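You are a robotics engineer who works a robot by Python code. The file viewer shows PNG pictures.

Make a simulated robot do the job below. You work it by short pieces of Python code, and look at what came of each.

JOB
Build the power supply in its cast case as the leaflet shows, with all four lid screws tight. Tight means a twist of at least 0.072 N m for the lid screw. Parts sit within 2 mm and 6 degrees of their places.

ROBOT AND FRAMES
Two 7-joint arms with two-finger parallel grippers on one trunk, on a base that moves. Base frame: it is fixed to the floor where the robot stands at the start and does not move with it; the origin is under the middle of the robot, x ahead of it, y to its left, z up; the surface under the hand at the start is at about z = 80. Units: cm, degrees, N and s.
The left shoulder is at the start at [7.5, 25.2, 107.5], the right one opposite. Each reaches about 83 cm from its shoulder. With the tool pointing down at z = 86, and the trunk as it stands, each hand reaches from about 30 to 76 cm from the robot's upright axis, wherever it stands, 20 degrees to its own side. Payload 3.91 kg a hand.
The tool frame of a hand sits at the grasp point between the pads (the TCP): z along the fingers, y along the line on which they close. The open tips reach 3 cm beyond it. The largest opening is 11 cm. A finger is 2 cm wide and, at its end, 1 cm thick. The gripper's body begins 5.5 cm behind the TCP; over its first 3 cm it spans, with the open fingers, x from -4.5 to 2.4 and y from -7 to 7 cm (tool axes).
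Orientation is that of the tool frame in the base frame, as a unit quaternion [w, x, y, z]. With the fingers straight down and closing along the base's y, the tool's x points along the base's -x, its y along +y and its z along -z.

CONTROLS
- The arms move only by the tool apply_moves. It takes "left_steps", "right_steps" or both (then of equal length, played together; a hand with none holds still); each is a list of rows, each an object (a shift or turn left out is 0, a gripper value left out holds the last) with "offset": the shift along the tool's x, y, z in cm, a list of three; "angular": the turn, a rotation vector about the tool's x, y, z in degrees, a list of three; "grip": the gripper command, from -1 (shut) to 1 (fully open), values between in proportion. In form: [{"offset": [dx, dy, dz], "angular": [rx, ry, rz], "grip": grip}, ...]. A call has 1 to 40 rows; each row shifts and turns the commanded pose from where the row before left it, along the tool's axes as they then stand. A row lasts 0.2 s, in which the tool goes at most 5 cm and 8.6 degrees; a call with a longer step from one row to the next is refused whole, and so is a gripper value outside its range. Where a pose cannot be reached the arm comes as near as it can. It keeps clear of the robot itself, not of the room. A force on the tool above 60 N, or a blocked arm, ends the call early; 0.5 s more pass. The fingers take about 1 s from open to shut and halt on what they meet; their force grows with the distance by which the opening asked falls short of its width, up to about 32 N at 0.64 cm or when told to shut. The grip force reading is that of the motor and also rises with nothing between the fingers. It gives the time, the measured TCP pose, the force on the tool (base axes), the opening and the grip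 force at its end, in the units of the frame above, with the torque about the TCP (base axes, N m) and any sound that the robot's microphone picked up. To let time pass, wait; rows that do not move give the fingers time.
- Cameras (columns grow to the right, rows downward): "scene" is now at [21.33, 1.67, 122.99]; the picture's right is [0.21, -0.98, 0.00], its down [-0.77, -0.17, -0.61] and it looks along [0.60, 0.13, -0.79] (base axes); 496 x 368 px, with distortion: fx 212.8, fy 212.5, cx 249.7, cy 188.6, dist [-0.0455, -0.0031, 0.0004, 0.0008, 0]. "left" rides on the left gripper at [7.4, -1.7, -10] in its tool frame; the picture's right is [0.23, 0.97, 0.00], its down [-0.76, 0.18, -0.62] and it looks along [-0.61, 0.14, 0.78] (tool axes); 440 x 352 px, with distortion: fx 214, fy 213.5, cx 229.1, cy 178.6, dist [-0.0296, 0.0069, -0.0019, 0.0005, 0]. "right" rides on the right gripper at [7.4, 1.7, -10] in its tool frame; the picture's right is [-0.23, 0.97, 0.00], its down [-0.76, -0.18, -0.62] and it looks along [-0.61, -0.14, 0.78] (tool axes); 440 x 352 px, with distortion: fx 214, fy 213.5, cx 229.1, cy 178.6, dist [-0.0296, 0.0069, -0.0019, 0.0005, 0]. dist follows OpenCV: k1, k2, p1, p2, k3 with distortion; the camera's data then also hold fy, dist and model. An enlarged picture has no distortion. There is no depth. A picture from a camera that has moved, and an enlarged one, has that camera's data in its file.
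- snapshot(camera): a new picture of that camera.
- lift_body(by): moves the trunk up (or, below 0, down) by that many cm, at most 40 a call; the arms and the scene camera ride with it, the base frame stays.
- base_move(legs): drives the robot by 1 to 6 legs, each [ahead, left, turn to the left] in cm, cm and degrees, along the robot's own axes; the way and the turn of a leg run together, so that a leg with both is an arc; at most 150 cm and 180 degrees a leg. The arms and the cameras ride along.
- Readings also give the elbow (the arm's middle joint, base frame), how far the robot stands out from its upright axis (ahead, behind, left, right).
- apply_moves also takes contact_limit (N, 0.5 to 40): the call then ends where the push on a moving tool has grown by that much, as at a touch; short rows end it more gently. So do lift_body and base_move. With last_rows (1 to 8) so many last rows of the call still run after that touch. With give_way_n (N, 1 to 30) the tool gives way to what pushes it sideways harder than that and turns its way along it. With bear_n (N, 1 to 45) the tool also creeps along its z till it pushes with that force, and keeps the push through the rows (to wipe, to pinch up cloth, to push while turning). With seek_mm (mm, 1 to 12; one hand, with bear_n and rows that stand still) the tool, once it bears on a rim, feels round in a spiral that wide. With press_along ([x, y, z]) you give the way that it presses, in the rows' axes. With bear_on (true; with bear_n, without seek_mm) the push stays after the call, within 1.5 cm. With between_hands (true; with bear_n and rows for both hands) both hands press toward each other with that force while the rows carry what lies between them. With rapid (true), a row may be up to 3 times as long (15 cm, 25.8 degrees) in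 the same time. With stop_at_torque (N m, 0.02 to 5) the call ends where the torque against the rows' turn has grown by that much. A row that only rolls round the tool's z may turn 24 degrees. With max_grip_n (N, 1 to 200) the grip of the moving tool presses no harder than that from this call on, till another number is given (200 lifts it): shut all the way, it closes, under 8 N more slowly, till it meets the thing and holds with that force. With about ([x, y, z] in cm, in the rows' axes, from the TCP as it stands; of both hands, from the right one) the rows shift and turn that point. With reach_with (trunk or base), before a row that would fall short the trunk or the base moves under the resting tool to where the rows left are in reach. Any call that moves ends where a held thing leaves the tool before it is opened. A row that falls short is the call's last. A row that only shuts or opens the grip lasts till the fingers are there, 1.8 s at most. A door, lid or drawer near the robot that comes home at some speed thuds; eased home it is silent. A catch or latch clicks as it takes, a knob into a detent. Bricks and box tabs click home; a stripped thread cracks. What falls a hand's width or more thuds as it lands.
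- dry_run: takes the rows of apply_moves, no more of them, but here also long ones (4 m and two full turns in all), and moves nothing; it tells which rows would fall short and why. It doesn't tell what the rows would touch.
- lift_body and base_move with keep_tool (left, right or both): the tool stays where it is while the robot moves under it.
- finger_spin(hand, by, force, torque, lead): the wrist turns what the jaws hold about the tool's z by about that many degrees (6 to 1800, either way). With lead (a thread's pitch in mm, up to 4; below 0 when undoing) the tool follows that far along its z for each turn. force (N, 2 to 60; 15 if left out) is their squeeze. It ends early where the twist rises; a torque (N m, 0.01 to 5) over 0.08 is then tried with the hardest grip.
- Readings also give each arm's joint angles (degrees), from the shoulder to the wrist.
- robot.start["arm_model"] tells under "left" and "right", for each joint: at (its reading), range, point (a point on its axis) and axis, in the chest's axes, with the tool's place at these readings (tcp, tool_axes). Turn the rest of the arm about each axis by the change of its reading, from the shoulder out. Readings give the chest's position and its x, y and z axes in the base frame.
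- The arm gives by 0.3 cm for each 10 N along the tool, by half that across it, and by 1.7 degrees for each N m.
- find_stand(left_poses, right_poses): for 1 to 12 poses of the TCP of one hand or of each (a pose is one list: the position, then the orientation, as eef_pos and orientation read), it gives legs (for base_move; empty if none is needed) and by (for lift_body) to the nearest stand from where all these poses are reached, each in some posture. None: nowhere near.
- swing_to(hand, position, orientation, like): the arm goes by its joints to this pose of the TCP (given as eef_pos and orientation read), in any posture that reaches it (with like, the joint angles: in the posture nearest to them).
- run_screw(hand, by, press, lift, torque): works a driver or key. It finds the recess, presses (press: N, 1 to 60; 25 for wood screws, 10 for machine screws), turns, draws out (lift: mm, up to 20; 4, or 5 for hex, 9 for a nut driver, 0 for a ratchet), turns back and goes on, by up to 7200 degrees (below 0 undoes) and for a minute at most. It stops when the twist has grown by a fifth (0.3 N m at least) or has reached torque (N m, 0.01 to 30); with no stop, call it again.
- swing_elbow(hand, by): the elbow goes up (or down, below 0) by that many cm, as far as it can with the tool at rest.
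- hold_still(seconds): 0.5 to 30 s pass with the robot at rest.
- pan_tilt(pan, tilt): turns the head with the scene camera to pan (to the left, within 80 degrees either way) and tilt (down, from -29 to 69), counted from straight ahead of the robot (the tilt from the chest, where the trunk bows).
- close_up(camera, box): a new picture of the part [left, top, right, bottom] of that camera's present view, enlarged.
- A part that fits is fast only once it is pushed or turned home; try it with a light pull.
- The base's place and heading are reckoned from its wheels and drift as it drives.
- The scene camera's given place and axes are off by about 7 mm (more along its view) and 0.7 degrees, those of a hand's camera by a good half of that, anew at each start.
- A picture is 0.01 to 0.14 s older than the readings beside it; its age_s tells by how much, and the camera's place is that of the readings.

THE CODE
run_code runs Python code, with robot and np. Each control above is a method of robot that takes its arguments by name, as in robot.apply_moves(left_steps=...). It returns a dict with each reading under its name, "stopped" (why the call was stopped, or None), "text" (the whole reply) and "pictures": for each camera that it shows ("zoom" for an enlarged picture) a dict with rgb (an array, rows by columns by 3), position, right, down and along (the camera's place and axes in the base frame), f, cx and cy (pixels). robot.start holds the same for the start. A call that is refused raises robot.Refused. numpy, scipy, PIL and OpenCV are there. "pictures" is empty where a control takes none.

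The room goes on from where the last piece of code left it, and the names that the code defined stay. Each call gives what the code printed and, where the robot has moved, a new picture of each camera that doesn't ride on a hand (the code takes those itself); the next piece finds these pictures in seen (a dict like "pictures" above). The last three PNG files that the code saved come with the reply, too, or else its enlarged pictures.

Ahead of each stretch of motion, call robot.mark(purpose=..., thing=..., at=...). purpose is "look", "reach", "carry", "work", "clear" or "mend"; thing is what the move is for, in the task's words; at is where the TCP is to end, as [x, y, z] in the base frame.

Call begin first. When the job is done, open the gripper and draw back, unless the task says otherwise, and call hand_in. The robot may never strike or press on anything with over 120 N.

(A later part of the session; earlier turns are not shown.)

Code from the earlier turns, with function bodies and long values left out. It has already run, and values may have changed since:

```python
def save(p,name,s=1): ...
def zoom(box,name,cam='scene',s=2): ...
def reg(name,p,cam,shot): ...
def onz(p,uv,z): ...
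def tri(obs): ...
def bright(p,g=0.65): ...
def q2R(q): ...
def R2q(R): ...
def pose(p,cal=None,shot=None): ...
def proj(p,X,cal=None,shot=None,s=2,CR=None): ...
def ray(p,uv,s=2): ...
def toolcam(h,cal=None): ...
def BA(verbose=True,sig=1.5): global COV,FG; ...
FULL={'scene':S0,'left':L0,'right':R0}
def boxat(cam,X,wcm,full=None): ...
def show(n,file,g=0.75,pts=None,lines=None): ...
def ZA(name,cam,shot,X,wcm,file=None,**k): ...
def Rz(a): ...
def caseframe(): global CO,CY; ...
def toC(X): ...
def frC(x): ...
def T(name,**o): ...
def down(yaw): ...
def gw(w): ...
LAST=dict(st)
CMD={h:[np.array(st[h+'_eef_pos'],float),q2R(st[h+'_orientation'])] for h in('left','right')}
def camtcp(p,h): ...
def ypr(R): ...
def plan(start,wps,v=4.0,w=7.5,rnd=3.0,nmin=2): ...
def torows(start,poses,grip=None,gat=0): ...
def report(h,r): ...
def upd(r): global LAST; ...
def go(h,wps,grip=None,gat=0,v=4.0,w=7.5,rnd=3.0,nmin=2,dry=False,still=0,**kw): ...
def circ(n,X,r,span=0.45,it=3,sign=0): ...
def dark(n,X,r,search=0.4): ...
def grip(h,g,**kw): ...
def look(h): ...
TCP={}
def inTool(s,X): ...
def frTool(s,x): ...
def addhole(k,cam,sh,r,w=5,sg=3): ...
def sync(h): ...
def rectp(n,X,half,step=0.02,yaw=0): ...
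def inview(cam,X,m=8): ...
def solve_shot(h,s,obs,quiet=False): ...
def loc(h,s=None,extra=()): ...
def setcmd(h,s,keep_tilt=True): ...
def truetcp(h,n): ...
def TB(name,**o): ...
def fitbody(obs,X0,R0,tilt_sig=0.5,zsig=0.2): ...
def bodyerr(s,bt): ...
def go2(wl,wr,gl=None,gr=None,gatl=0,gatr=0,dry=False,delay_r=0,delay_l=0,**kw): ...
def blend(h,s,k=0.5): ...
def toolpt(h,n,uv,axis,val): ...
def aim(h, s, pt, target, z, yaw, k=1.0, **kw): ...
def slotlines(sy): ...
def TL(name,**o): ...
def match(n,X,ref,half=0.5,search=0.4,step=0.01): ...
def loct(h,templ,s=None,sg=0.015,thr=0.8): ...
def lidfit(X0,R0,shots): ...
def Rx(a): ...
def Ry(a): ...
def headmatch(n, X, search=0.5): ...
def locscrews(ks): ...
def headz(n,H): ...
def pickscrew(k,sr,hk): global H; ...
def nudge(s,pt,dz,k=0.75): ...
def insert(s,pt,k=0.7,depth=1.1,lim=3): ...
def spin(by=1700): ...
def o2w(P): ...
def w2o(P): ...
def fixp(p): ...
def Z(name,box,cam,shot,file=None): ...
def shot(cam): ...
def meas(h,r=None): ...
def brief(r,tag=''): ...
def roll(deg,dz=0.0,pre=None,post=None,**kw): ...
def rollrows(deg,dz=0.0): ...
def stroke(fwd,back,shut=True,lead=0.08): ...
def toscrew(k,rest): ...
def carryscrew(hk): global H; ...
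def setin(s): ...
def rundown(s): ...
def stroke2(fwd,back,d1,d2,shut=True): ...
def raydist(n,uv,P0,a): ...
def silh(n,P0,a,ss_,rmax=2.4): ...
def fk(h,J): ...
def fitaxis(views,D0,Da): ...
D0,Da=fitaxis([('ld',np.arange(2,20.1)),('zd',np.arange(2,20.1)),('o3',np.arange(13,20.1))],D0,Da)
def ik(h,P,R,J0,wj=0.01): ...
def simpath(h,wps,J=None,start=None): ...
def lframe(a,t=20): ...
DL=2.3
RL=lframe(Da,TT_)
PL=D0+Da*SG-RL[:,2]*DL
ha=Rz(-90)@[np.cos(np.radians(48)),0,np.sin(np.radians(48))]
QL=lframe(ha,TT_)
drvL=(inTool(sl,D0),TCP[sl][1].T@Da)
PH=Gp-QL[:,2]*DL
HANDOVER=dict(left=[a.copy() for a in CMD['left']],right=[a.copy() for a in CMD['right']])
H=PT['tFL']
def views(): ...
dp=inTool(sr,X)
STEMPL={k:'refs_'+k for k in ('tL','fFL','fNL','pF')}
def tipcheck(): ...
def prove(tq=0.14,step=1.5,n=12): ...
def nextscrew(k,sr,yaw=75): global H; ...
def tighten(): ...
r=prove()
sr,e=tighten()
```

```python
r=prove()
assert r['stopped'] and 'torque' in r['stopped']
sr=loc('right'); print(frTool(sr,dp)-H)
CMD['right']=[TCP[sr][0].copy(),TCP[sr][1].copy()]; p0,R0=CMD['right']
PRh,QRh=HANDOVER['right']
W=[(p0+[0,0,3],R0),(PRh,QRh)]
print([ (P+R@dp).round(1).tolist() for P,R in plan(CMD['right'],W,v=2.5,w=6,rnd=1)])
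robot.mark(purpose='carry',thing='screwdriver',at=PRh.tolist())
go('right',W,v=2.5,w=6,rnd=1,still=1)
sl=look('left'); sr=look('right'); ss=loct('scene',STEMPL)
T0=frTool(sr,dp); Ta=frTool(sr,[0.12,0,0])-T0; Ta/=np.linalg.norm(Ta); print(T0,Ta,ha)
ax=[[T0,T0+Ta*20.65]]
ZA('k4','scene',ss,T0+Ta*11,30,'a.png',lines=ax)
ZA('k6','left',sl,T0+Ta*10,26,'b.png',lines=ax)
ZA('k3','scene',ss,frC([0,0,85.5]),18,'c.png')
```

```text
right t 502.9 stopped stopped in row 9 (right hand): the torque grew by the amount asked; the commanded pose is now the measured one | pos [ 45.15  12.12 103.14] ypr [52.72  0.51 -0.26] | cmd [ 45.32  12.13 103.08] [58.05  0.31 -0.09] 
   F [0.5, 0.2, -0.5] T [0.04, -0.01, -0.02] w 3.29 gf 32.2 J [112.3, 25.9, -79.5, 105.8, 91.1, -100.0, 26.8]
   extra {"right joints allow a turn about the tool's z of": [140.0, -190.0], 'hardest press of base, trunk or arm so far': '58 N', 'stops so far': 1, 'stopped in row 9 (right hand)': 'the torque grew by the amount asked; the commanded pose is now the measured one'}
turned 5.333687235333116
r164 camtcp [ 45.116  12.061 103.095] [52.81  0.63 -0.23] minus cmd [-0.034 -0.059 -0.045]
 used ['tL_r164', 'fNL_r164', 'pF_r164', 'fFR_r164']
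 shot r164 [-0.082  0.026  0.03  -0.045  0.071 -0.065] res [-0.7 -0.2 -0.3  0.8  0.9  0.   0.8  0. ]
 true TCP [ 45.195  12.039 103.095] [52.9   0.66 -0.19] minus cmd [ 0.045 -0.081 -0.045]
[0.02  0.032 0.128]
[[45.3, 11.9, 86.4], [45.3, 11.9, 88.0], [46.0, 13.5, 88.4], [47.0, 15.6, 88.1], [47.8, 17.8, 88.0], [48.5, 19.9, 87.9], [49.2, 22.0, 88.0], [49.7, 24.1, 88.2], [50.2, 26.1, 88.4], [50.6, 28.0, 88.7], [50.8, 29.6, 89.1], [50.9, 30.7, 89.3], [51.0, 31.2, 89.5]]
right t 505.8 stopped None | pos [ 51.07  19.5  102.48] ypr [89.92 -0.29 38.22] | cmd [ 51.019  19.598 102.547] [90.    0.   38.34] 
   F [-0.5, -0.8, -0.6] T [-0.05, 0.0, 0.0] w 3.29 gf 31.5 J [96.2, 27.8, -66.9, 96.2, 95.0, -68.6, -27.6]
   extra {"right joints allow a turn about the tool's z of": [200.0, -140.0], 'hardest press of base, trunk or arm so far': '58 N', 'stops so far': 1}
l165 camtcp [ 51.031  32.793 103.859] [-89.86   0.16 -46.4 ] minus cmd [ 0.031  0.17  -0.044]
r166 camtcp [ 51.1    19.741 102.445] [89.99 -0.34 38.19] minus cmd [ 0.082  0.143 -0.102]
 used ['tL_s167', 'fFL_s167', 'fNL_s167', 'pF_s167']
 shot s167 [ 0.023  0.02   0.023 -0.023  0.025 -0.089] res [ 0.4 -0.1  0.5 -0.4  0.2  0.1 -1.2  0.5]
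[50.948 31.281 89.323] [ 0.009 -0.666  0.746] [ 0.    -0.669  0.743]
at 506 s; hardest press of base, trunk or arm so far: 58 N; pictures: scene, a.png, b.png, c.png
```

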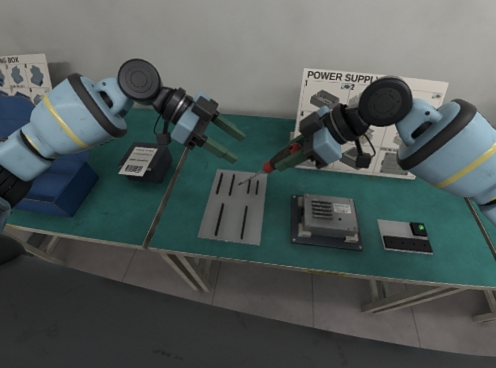

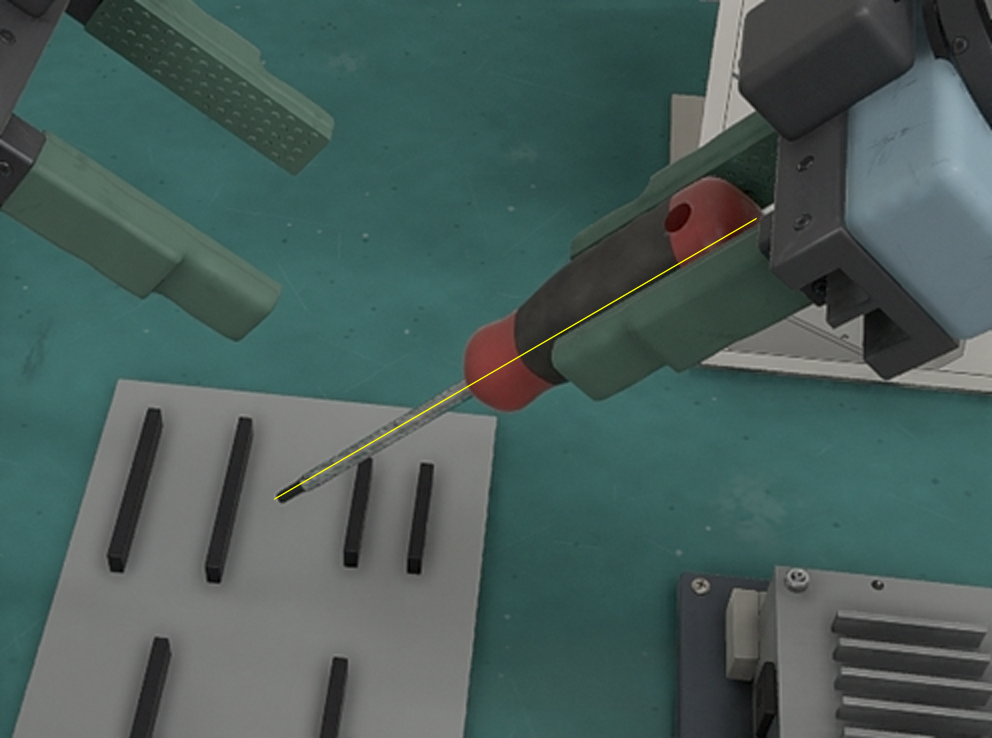

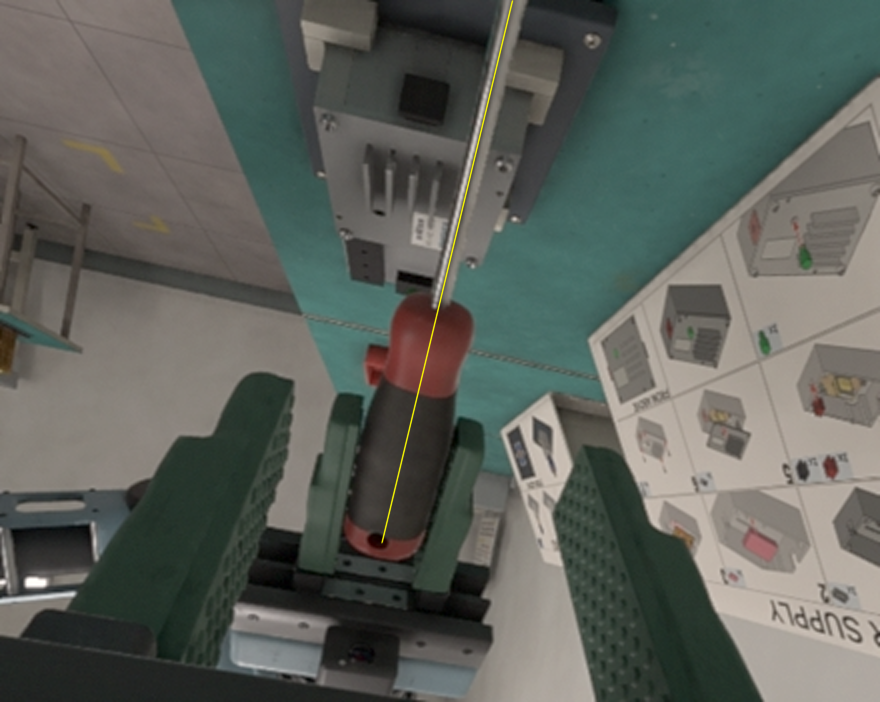

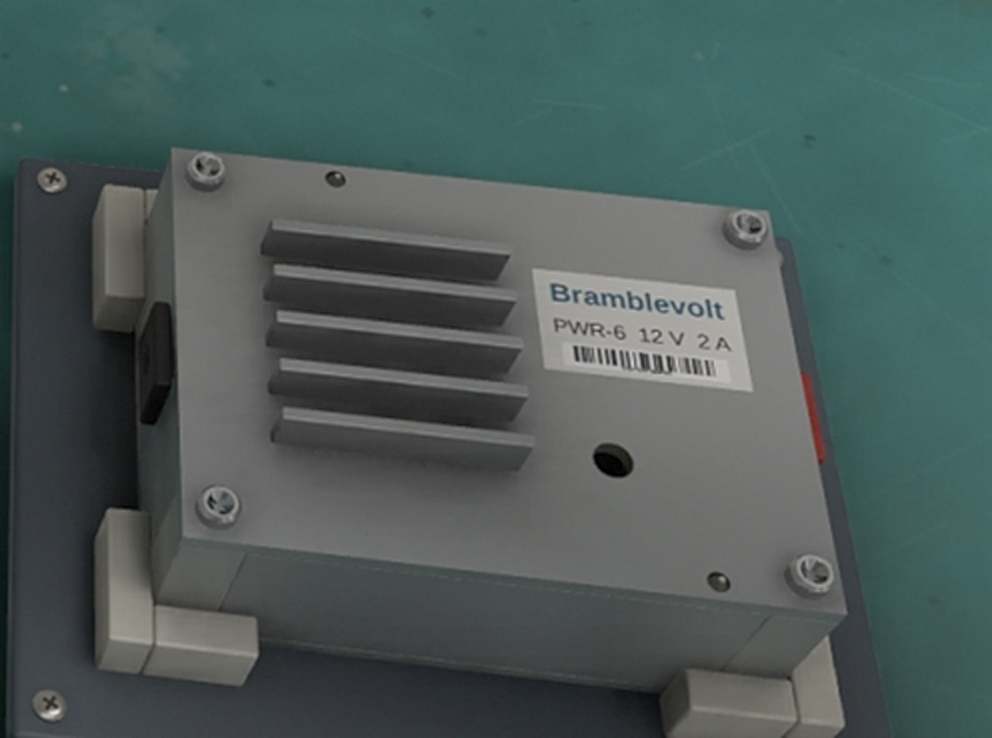

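```python
robot.mark(purpose='reach',thing='screwdriver',at=PH.tolist())
r=upd(robot.lift_body(by=-9,keep_tool='both')); report('left',r); report('right',r); print(r['chest position'])
sl=look('left'); sr=look('right')
Pr=(TCP[sr][0]+meas('right')[0])/2; Ta=-TCP[sr][1][:,2]; G2=Pr+TCP[sr][1]@[0.12,0.01,5.0]
zl_=QL[:,2]; yl_=np.cross(zl_,-Ta); yl_/=np.linalg.norm(yl_); 
if yl_@QL[:,1]<0: yl_=-yl_
QL2=np.array([np.cross(yl_,zl_),yl_,zl_]).T; PH2=G2-zl_*DL; print(PH2,ypr(QL2))
CMD['left']=[(TCP[sl][0]+meas('left')[0])/2,meas('left')[1]]
go('left',[(PH2-zl_*4,QL2),(PH2,QL2)],v=2,grip=gw(5),still=1)
sl=look('left'); sr=look('right'); ss=shot('scene'); print(inTool(sl,G2))
ZA('k4','scene',ss,G2,24,'a.png'); ZA('k6','left',sl,G2,16,'b.png')
```

```text
left t 507.9 stopped None | pos [ 50.92  32.72 104.1 ] ypr [-89.93   0.14 -46.35] | cmd [ 51.     32.623 103.903] [-90.     0.   -46.35] 
   F [-1.3, -0.2, 0.6] T [0.0, -0.01, 0.01] w 6.03 gf 0.0 J [106.2, 48.2, -55.9, 104.0, 117.0, -70.0, -36.8]
   extra {'hardest press of base, trunk or arm so far': '58 N', 'stops so far': 1}
right t 507.9 stopped None | pos [ 51.02  19.6  102.53] ypr [90.05  0.05 38.22] | cmd [ 51.019  19.598 102.547] [90.    0.   38.34] 
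   F [0.2, -0.4, -1.2] T [-0.03, 0.04, 0.0] w 3.29 gf 31.7 J [111.5, 27.0, -60.7, 99.5, 98.8, -76.3, -19.5]
   extra {'hardest press of base, trunk or arm so far': '58 N', 'stops so far': 1}
[5.74, 20.13, 108.63]
l168 camtcp [ 51.027  32.768 104.037] [-90.01   0.11 -46.46] minus cmd [0.027 0.146 0.134]
r169 camtcp [ 50.989  19.639 102.589] [89.9   0.18 38.21] minus cmd [-0.03   0.041  0.042]
[51.01  24.914 99.798] [-90.086   0.    -51.051]
left t 509.7 stopped None | pos [50.98 24.9  99.91] ypr [-89.87   0.21 -51.05] | cmd [51.01  24.914 99.798] [-90.09   0.   -51.05] 
   F [0.3, 0.4, 0.3] T [-0.01, -0.02, 0.02] w 5.02 gf 0.1 J [98.8, 40.7, -58.4, 105.7, 111.5, -56.0, -36.8]
   extra {"left joints allow a turn about the tool's z of": [140.0, -240.0], 'hardest press of base, trunk or arm so far': '58 N', 'stops so far': 1}
l170 camtcp [50.845 24.848 99.773] [-89.93   0.19 -51.07] minus cmd [-0.166 -0.066 -0.025]
r171 camtcp [ 50.801  19.588 102.427] [89.97  0.1  38.31] minus cmd [-0.218 -0.01  -0.12 ]
[0.011 0.158 2.231]
at 510 s; hardest press of base, trunk or arm so far: 58 N; pictures: scene, a.png, b.png
```

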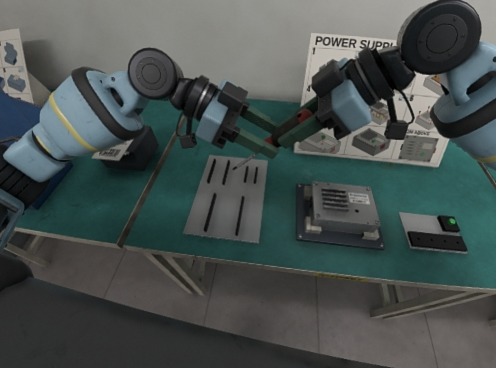

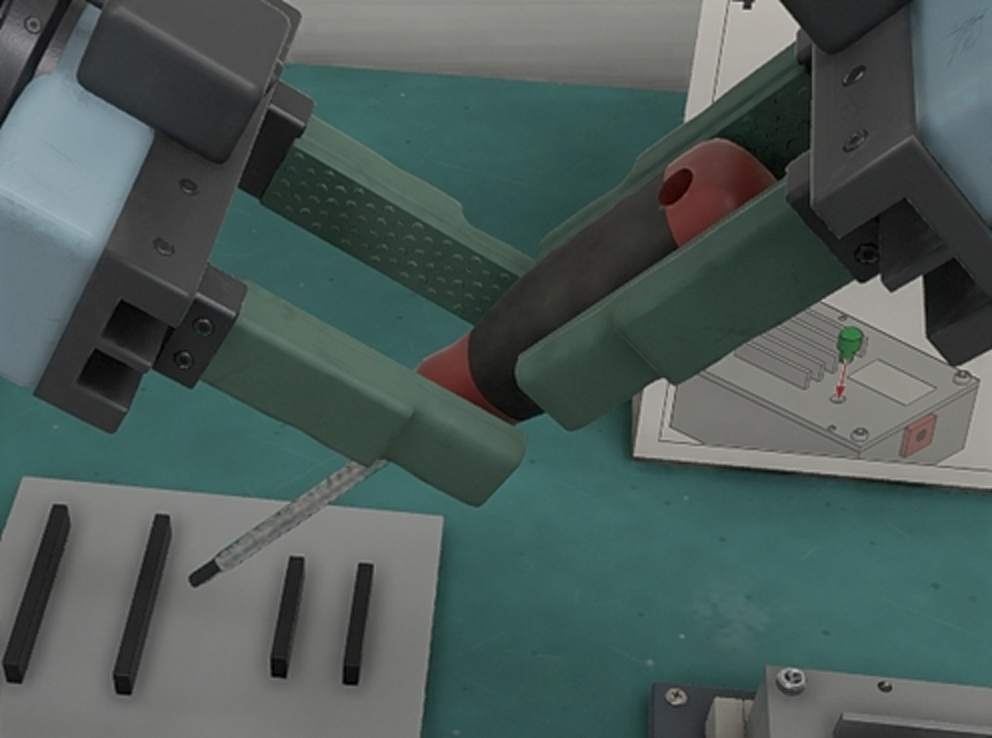

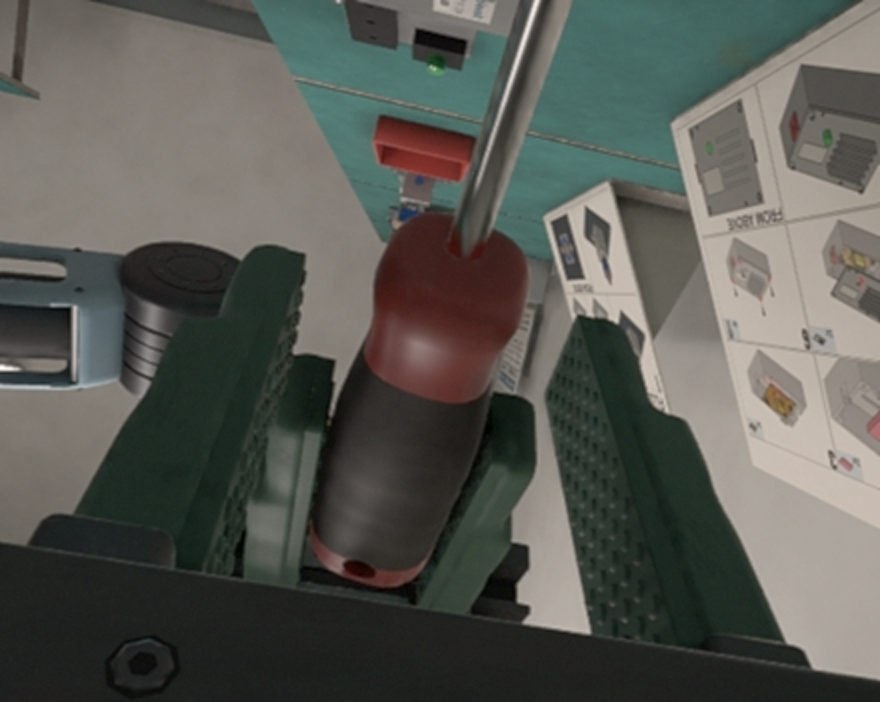

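```python
grip('left',-1,max_grip_n=200)
assert 2.5<LAST['left_width']<3.1 and LAST['left_finger_force']>25
robot.mark(purpose='clear',thing='screwdriver',at=(PRh+ha*9).tolist())
grip('right',gw(5.2))
CMD['right']=list(meas('right'))
led=T('led',zr=(714,235),rt=(289,574),o2=(678,240)); print(led)
Rled=down(93.8)
wr=[(CMD['right'][0]+ha*9.5,CMD['right'][1]),([led[0],led[1],93],Rled),([led[0],led[1],86.3],Rled)]
wl=[(PH2-ha*2,QL2),(PL+[-0.5,0,6],RL),(PL+[0,0,0.9],RL)]
go2(wl,wr,gr=gw(2.6),gatr=6,delay_l=4,dry=True)
robot.mark(purpose='carry',thing='screwdriver',at=PL.tolist())
go2(wl,wr,gr=gw(2.6),gatr=6,delay_l=4)
sl=look('left'); sr=look('right'); ss=shot('scene')
T0=frTool(sl,drvL[0]); Ta=TCP[sl][1]@drvL[1]
ZA('k2','scene',ss,D0+Da*11,24,'a.png',lines=[[T0,T0+Ta*20.65]])
ZA('led2','right',sr,led,7,'b.png',pts=[led])
```

```text
left t 510.5 stopped None | pos [51.   24.89 99.9 ] ypr [-89.87   0.21 -51.05] | cmd [51.01  24.914 99.798] [-90.09   0.   -51.05] 
   F [-1.4, 0.1, 0.8] T [-0.01, 0.01, -0.01] w 2.81 gf 32.0 J [98.8, 40.6, -58.4, 105.7, 111.5, -56.0, -36.8]
   extra {'left_mean force': [-0.31, 0.16, 0.07], 'right_mean force': [0.16, 0.35, -1.03], "left joints allow a turn about the tool's z of": [140.0, -240.0], 'hardest press of base, trunk or arm so far': '58 N', 'stops so far': 1}
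right t 511.1 stopped None | pos [ 50.99  19.62 102.58] ypr [89.86 -0.14 38.11] | cmd [ 51.019  19.598 102.547] [90.    0.   38.34] 
   F [0.4, 0.0, -0.7] T [0.0, -0.01, 0.03] w 5.18 gf 0.2 J [111.5, 26.7, -60.7, 98.9, 99.1, -76.5, -19.7]
   extra {'left_mean force': [-0.23, -0.04, -0.47], 'right_mean force': [0.32, -0.02, -0.29], "right joints allow a turn about the tool's z of": [230.0, -150.0], 'hardest press of base, trunk or arm so far': '58 N', 'stops so far': 1}
led [ 52.015 -20.16   82.116] case [  0.284 -26.397  82.116] [0.008, 0.038, 0.044]
[ 52.015 -20.16   82.116]
12 16 every row is in reach
left t 514.8 stopped None | pos [72.22 36.25 84.09] ypr [-51.78  11.05 -14.05] | cmd [72.162 36.339 84.43 ] [-51.97  11.04 -14.11] 
   F [0.2, 0.5, 0.2] T [-0.03, 0.01, -0.04] w 2.81 gf 31.9 J [112.6, 17.6, -80.2, 45.4, 87.0, -72.7, -25.8]
   extra {"left joints allow a turn about the tool's z of": [140.0, -200.0], "right joints allow a turn about the tool's z of": [230.0, -110.0], 'hardest press of base, trunk or arm so far': '58 N', 'stops so far': 1}
right t 514.8 stopped None | pos [ 52.26 -20.09  85.95] ypr [94.13  0.06  0.57] | cmd [ 52.015 -20.16   86.3  ] [93.8  0.  -0. ] 
   F [0.0, 0.3, -0.2] T [-0.04, -0.03, 0.04] w 2.57 gf 0.0 J [101.7, 62.7, -68.1, 95.7, 81.9, -94.7, -63.2]
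   extra {"left joints allow a turn about the tool's z of": [140.0, -200.0], "right joints allow a turn about the tool's z of": [230.0, -110.0], 'hardest press of base, trunk or arm so far': '58 N', 'stops so far': 1}
l173 camtcp [72.216 36.379 84.065] [-51.8   11.01 -14.16] minus cmd [ 0.054  0.04  -0.365]
r174 camtcp [ 52.207 -20.073  86.002] [94.01  0.14  0.6 ] minus cmd [ 0.192  0.087 -0.298]
at 515 s; hardest press of base, trunk or arm so far: 58 N; pictures: scene, a.png, b.png
```

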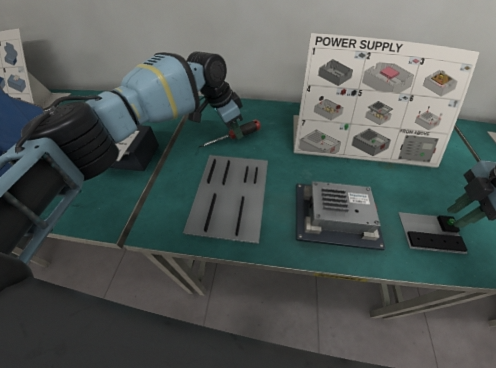

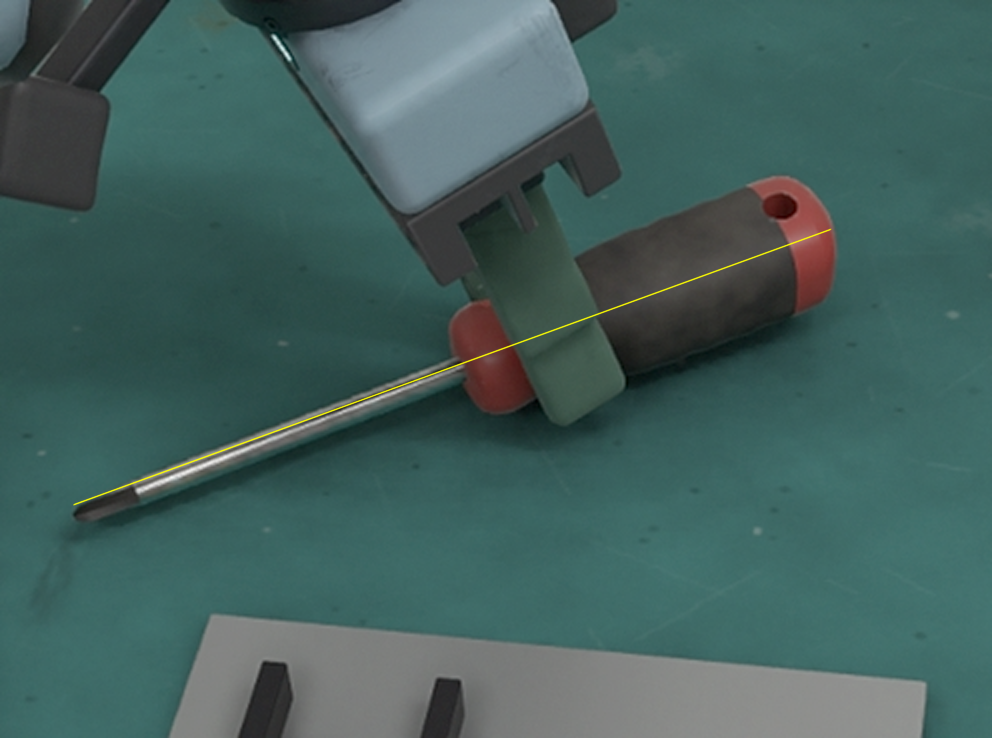

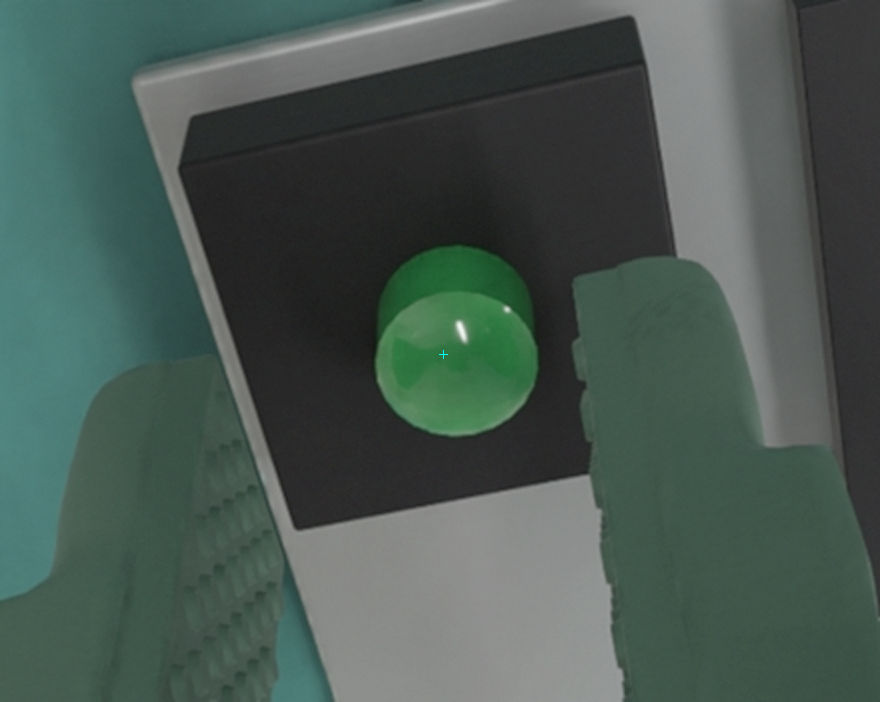

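```python
print(CMD)
print(meas('left')); print(meas('right'))
print(PL,RL,D0,Da)
```

```text
{'left': [array([72.162, 36.339, 84.43 ]), array([[-0.585,  0.788,  0.193],
       [ 0.748,  0.616, -0.246],
       [-0.313,  0.   , -0.95 ]])], 'right': [array([ 52.015, -20.16 ,  86.3  ]), array([[ 0.066, -0.998,  0.   ],
       [-0.998, -0.066, -0.   ],
       [ 0.   ,  0.   , -1.   ]])]}
(array([72.22, 36.25, 84.09]), array([[-0.588,  0.786,  0.193],
       [ 0.746,  0.619, -0.245],
       [-0.312, -0.   , -0.95 ]]))
(array([ 52.26, -20.09,  85.95]), array([[ 0.072, -0.997,  0.001],
       [-0.997, -0.072,  0.01 ],
       [-0.01 , -0.002, -1.   ]]))
[72.162 36.339 83.53 ] [[-0.585  0.788  0.193]
 [ 0.748  0.616 -0.246]
 [-0.313 -0.    -0.95 ]] [64.977 45.524 80.649] [ 0.615 -0.786  0.056]
at 515 s; hardest press of base, trunk or arm so far: 58 N; pictures: none, as the robot has not moved
```

```python
sl=look('left'); sr=look('right'); ss=shot('scene')
from PIL import Image
Image.fromarray(FULL['left']['rgb']).resize((880,704)).save('a.png')
ZA('led3','right',sr,led,8,'b.png')
ZA('drv3','scene',ss,[70,40,81],30,'c.png')
```

```text
l176 camtcp [72.216 36.379 84.065] [-51.8   11.01 -14.16] minus cmd [ 0.054  0.04  -0.365]
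r177 camtcp [ 52.207 -20.073  86.002] [94.01  0.14  0.6 ] minus cmd [ 0.192  0.087 -0.298]
at 515 s; hardest press of base, trunk or arm so far: 58 N; pictures: a.png, b.png, c.png
```

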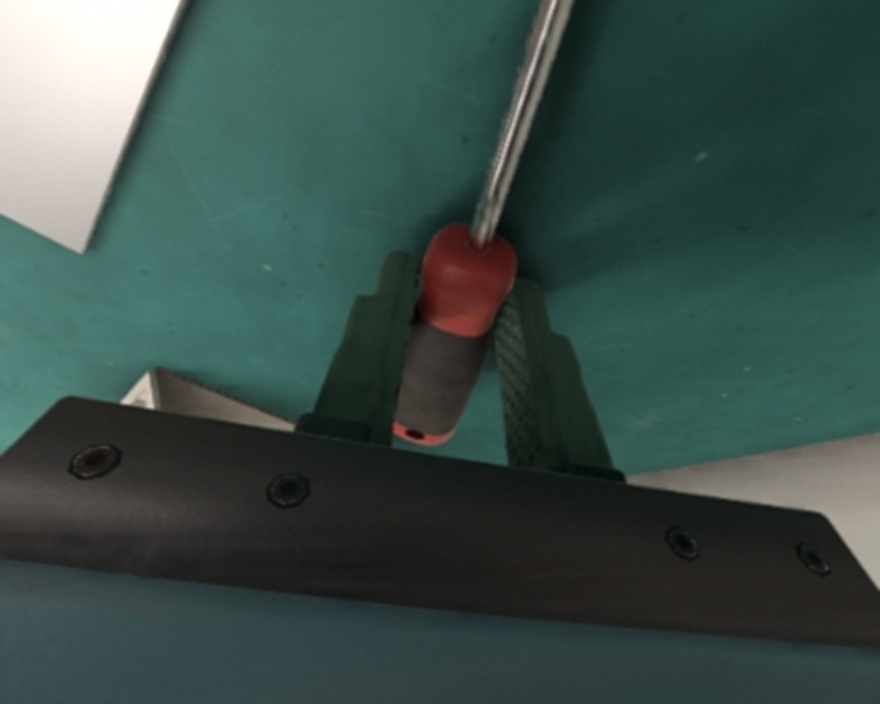

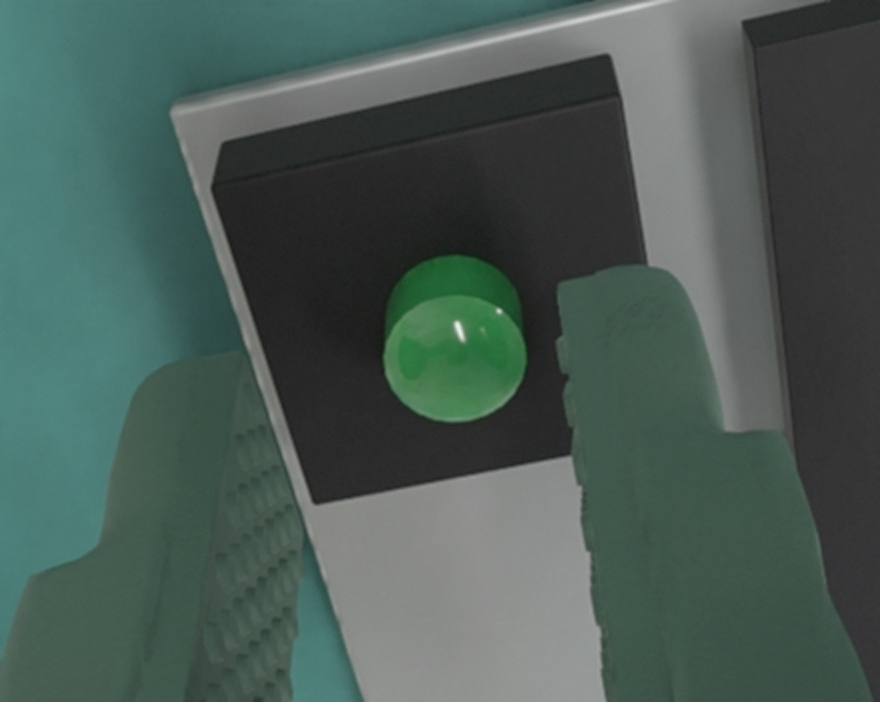

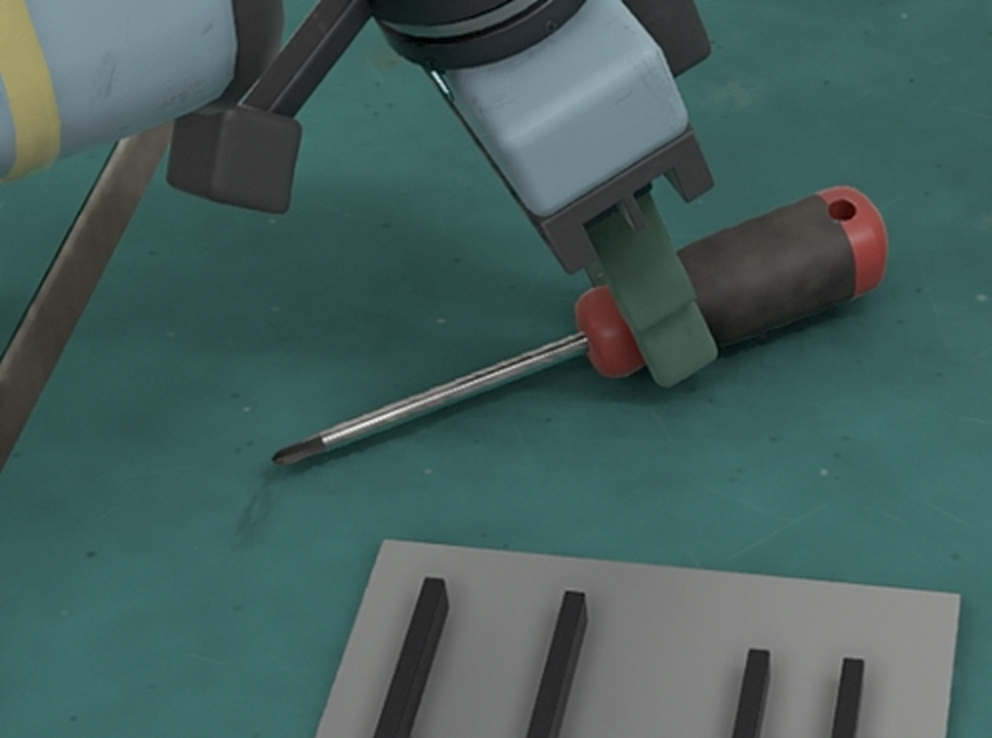

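```python
robot.mark(purpose='carry',thing='screwdriver',at=[72.2,36.3,83.4])
r=go('left',[(CMD['left'][0]-[0,0,0.85],CMD['left'][1])],v=0.2,contact_limit=3)
sl=look('left'); ss=shot('scene')
Image.fromarray(FULL['left']['rgb']).resize((880,704)).save('a.png')
ZA('drv4','scene',ss,[70,40,81],30,'c.png')
```

```text
left t 517.0 stopped stopped in row 7 (left hand): the force on the tool changed by as much as was asked; the commanded pose now lies on the row's line, as far along as the tool got | pos [72.18 36.28 83.65] ypr [-51.78  11.05 -14.05] | cmd [72.162 36.339 83.58 ] [-51.97  11.04 -14.11] 
   F [-0.4, -1.3, 0.1] T [-0.02, 0.0, -0.02] w 2.81 gf 32.1 J [112.0, 17.3, -80.0, 45.0, 86.7, -72.3, -26.1]
   extra {"left joints allow a turn about the tool's z of": [140.0, -200.0], 'hardest press of base, trunk or arm so far': '58 N', 'stops so far': 1, 'stopped in row 7 (left hand)': "the force on the tool changed by as much as was asked; the commanded pose now lies on the row's line, as far along as the tool got"}
l179 camtcp [72.268 36.308 83.499] [-51.79  11.1  -14.18] minus cmd [ 0.088  0.028 -0.151]
at 517 s; hardest press of base, trunk or arm so far: 58 N; pictures: scene, a.png, c.png
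```

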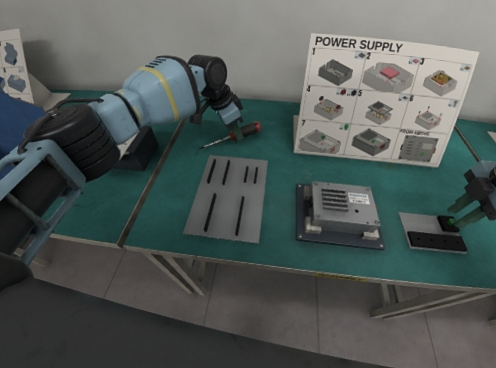

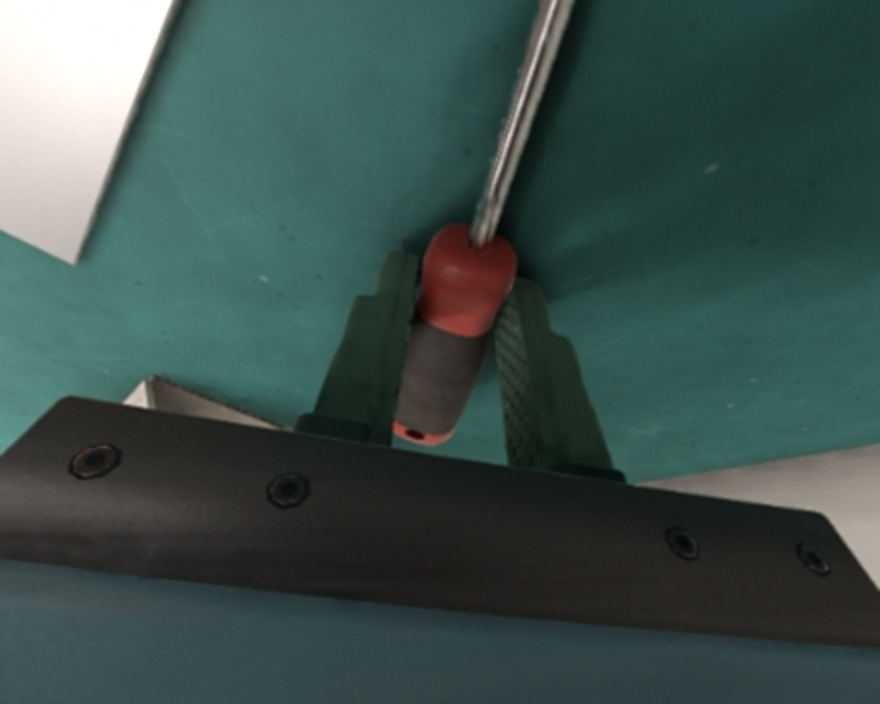

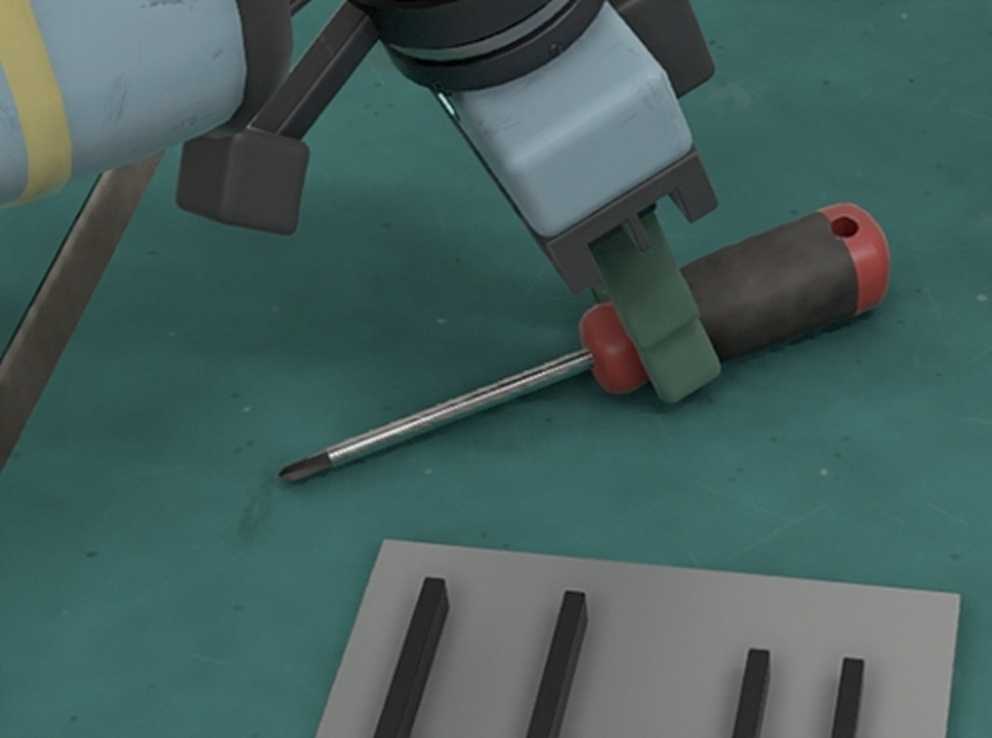

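```python
robot.mark(purpose='clear',thing='screwdriver',at=[72.2,36.3,83.5])
r=upd(robot.apply_moves(left_steps=[{'grip':gw(4.4)},{'offset':[0,0,0]},{'offset':[0,0,0]}])); report('left',r)
sl=look('left'); ss=shot('scene')
Image.fromarray(FULL['left']['rgb']).resize((880,704)).save('a.png')
ZA('drv5','scene',ss,[70,40,81],30,'c.png',pts=[D0,D0+Da*9,D0+Da*18])
```

```text
left t 517.9 stopped None | pos [72.18 36.28 83.65] ypr [-51.78  11.05 -14.05] | cmd [72.18 36.28 83.65] [-51.78  11.05 -14.05] 
   F [-0.8, -0.1, 0.4] T [-0.03, -0.01, 0.02] w 4.38 gf 0.1 J [112.0, 17.3, -80.0, 45.0, 86.7, -72.3, -26.0]
   extra {'left_mean force': [-0.27, -0.01, 0.16], 'right_mean force': [-0.05, -0.32, -0.16], "left joints allow a turn about the tool's z of": [140.0, -200.0], 'hardest press of base, trunk or arm so far': '58 N', 'stops so far': 1}
l181 camtcp [72.268 36.308 83.489] [-51.79  11.1  -14.17] minus cmd [ 0.088  0.028 -0.161]
at 518 s; hardest press of base, trunk or arm so far: 58 N; pictures: scene, a.png, c.png
```

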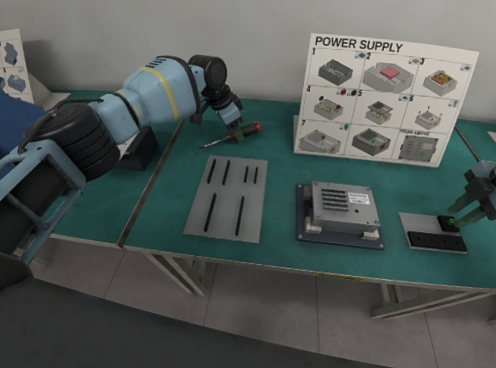

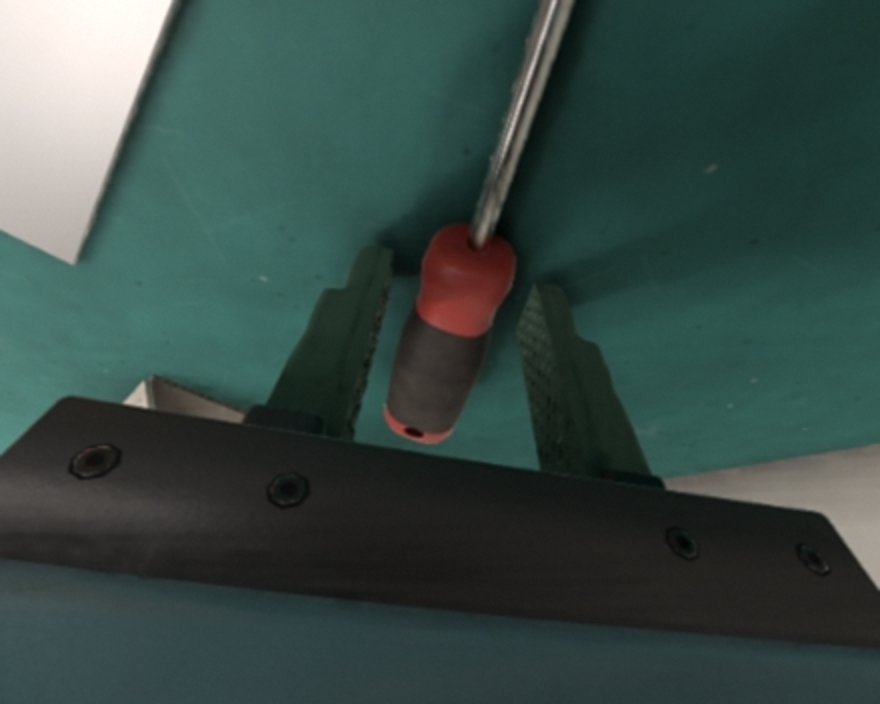

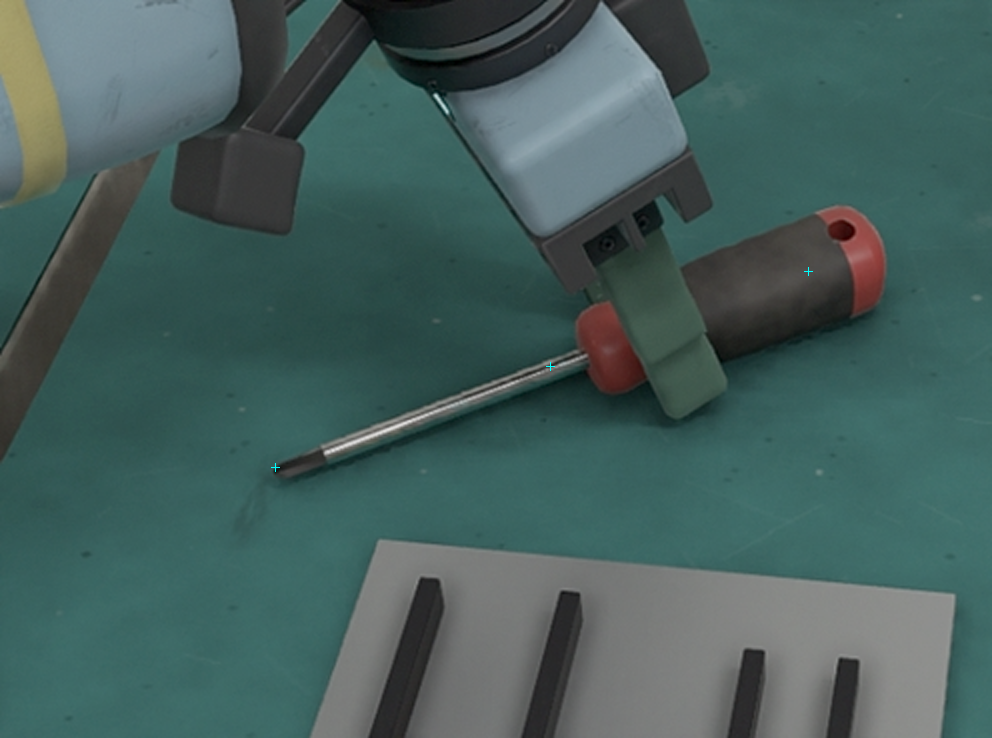

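```python
sr=look('right')
ZA('led4','right',sr,led,4.5,'a.png',pts=[led])
for z in (82.0,82.12,82.25):
    uv,X,rr,e=circ('led4',onz('led4',proj('led4',led),z),0.65,span=0.2)
    print(uv,X,rr,e,inTool(sr,X))
pl,Rl=CMD['left']
wl=[(pl-Rl[:,2]*7,Rl),(np.array([56,46,100.]),Rl)]
go('left',wl,dry=True)
ss=shot('scene'); ZA('leds','scene',ss,led,12,'b.png',pts=[led])
ZA('leaf7','scene',ss,[70,10,84],20,'c.png')
```

```text
r183 camtcp [ 52.186 -20.064  86.052] [93.99  0.18  0.6 ] minus cmd [ 0.171  0.096 -0.248]
(np.float64(460.3), np.float64(370.62)) [ 51.925 -19.981  82.   ] 0.66 0.0002 [-0.06   0.271  4.052]
(np.float64(460.31), np.float64(370.64)) [ 51.917 -20.047  82.12 ] 0.654 0.0001 [0.004 0.282 3.931]
(np.float64(460.32), np.float64(370.67)) [ 51.909 -20.117  82.25 ] 0.648 0.0002 [0.072 0.295 3.8  ]
9 every row is in reach
at 518 s; hardest press of base, trunk or arm so far: 58 N; pictures: scene, a.png, b.png, c.png
```

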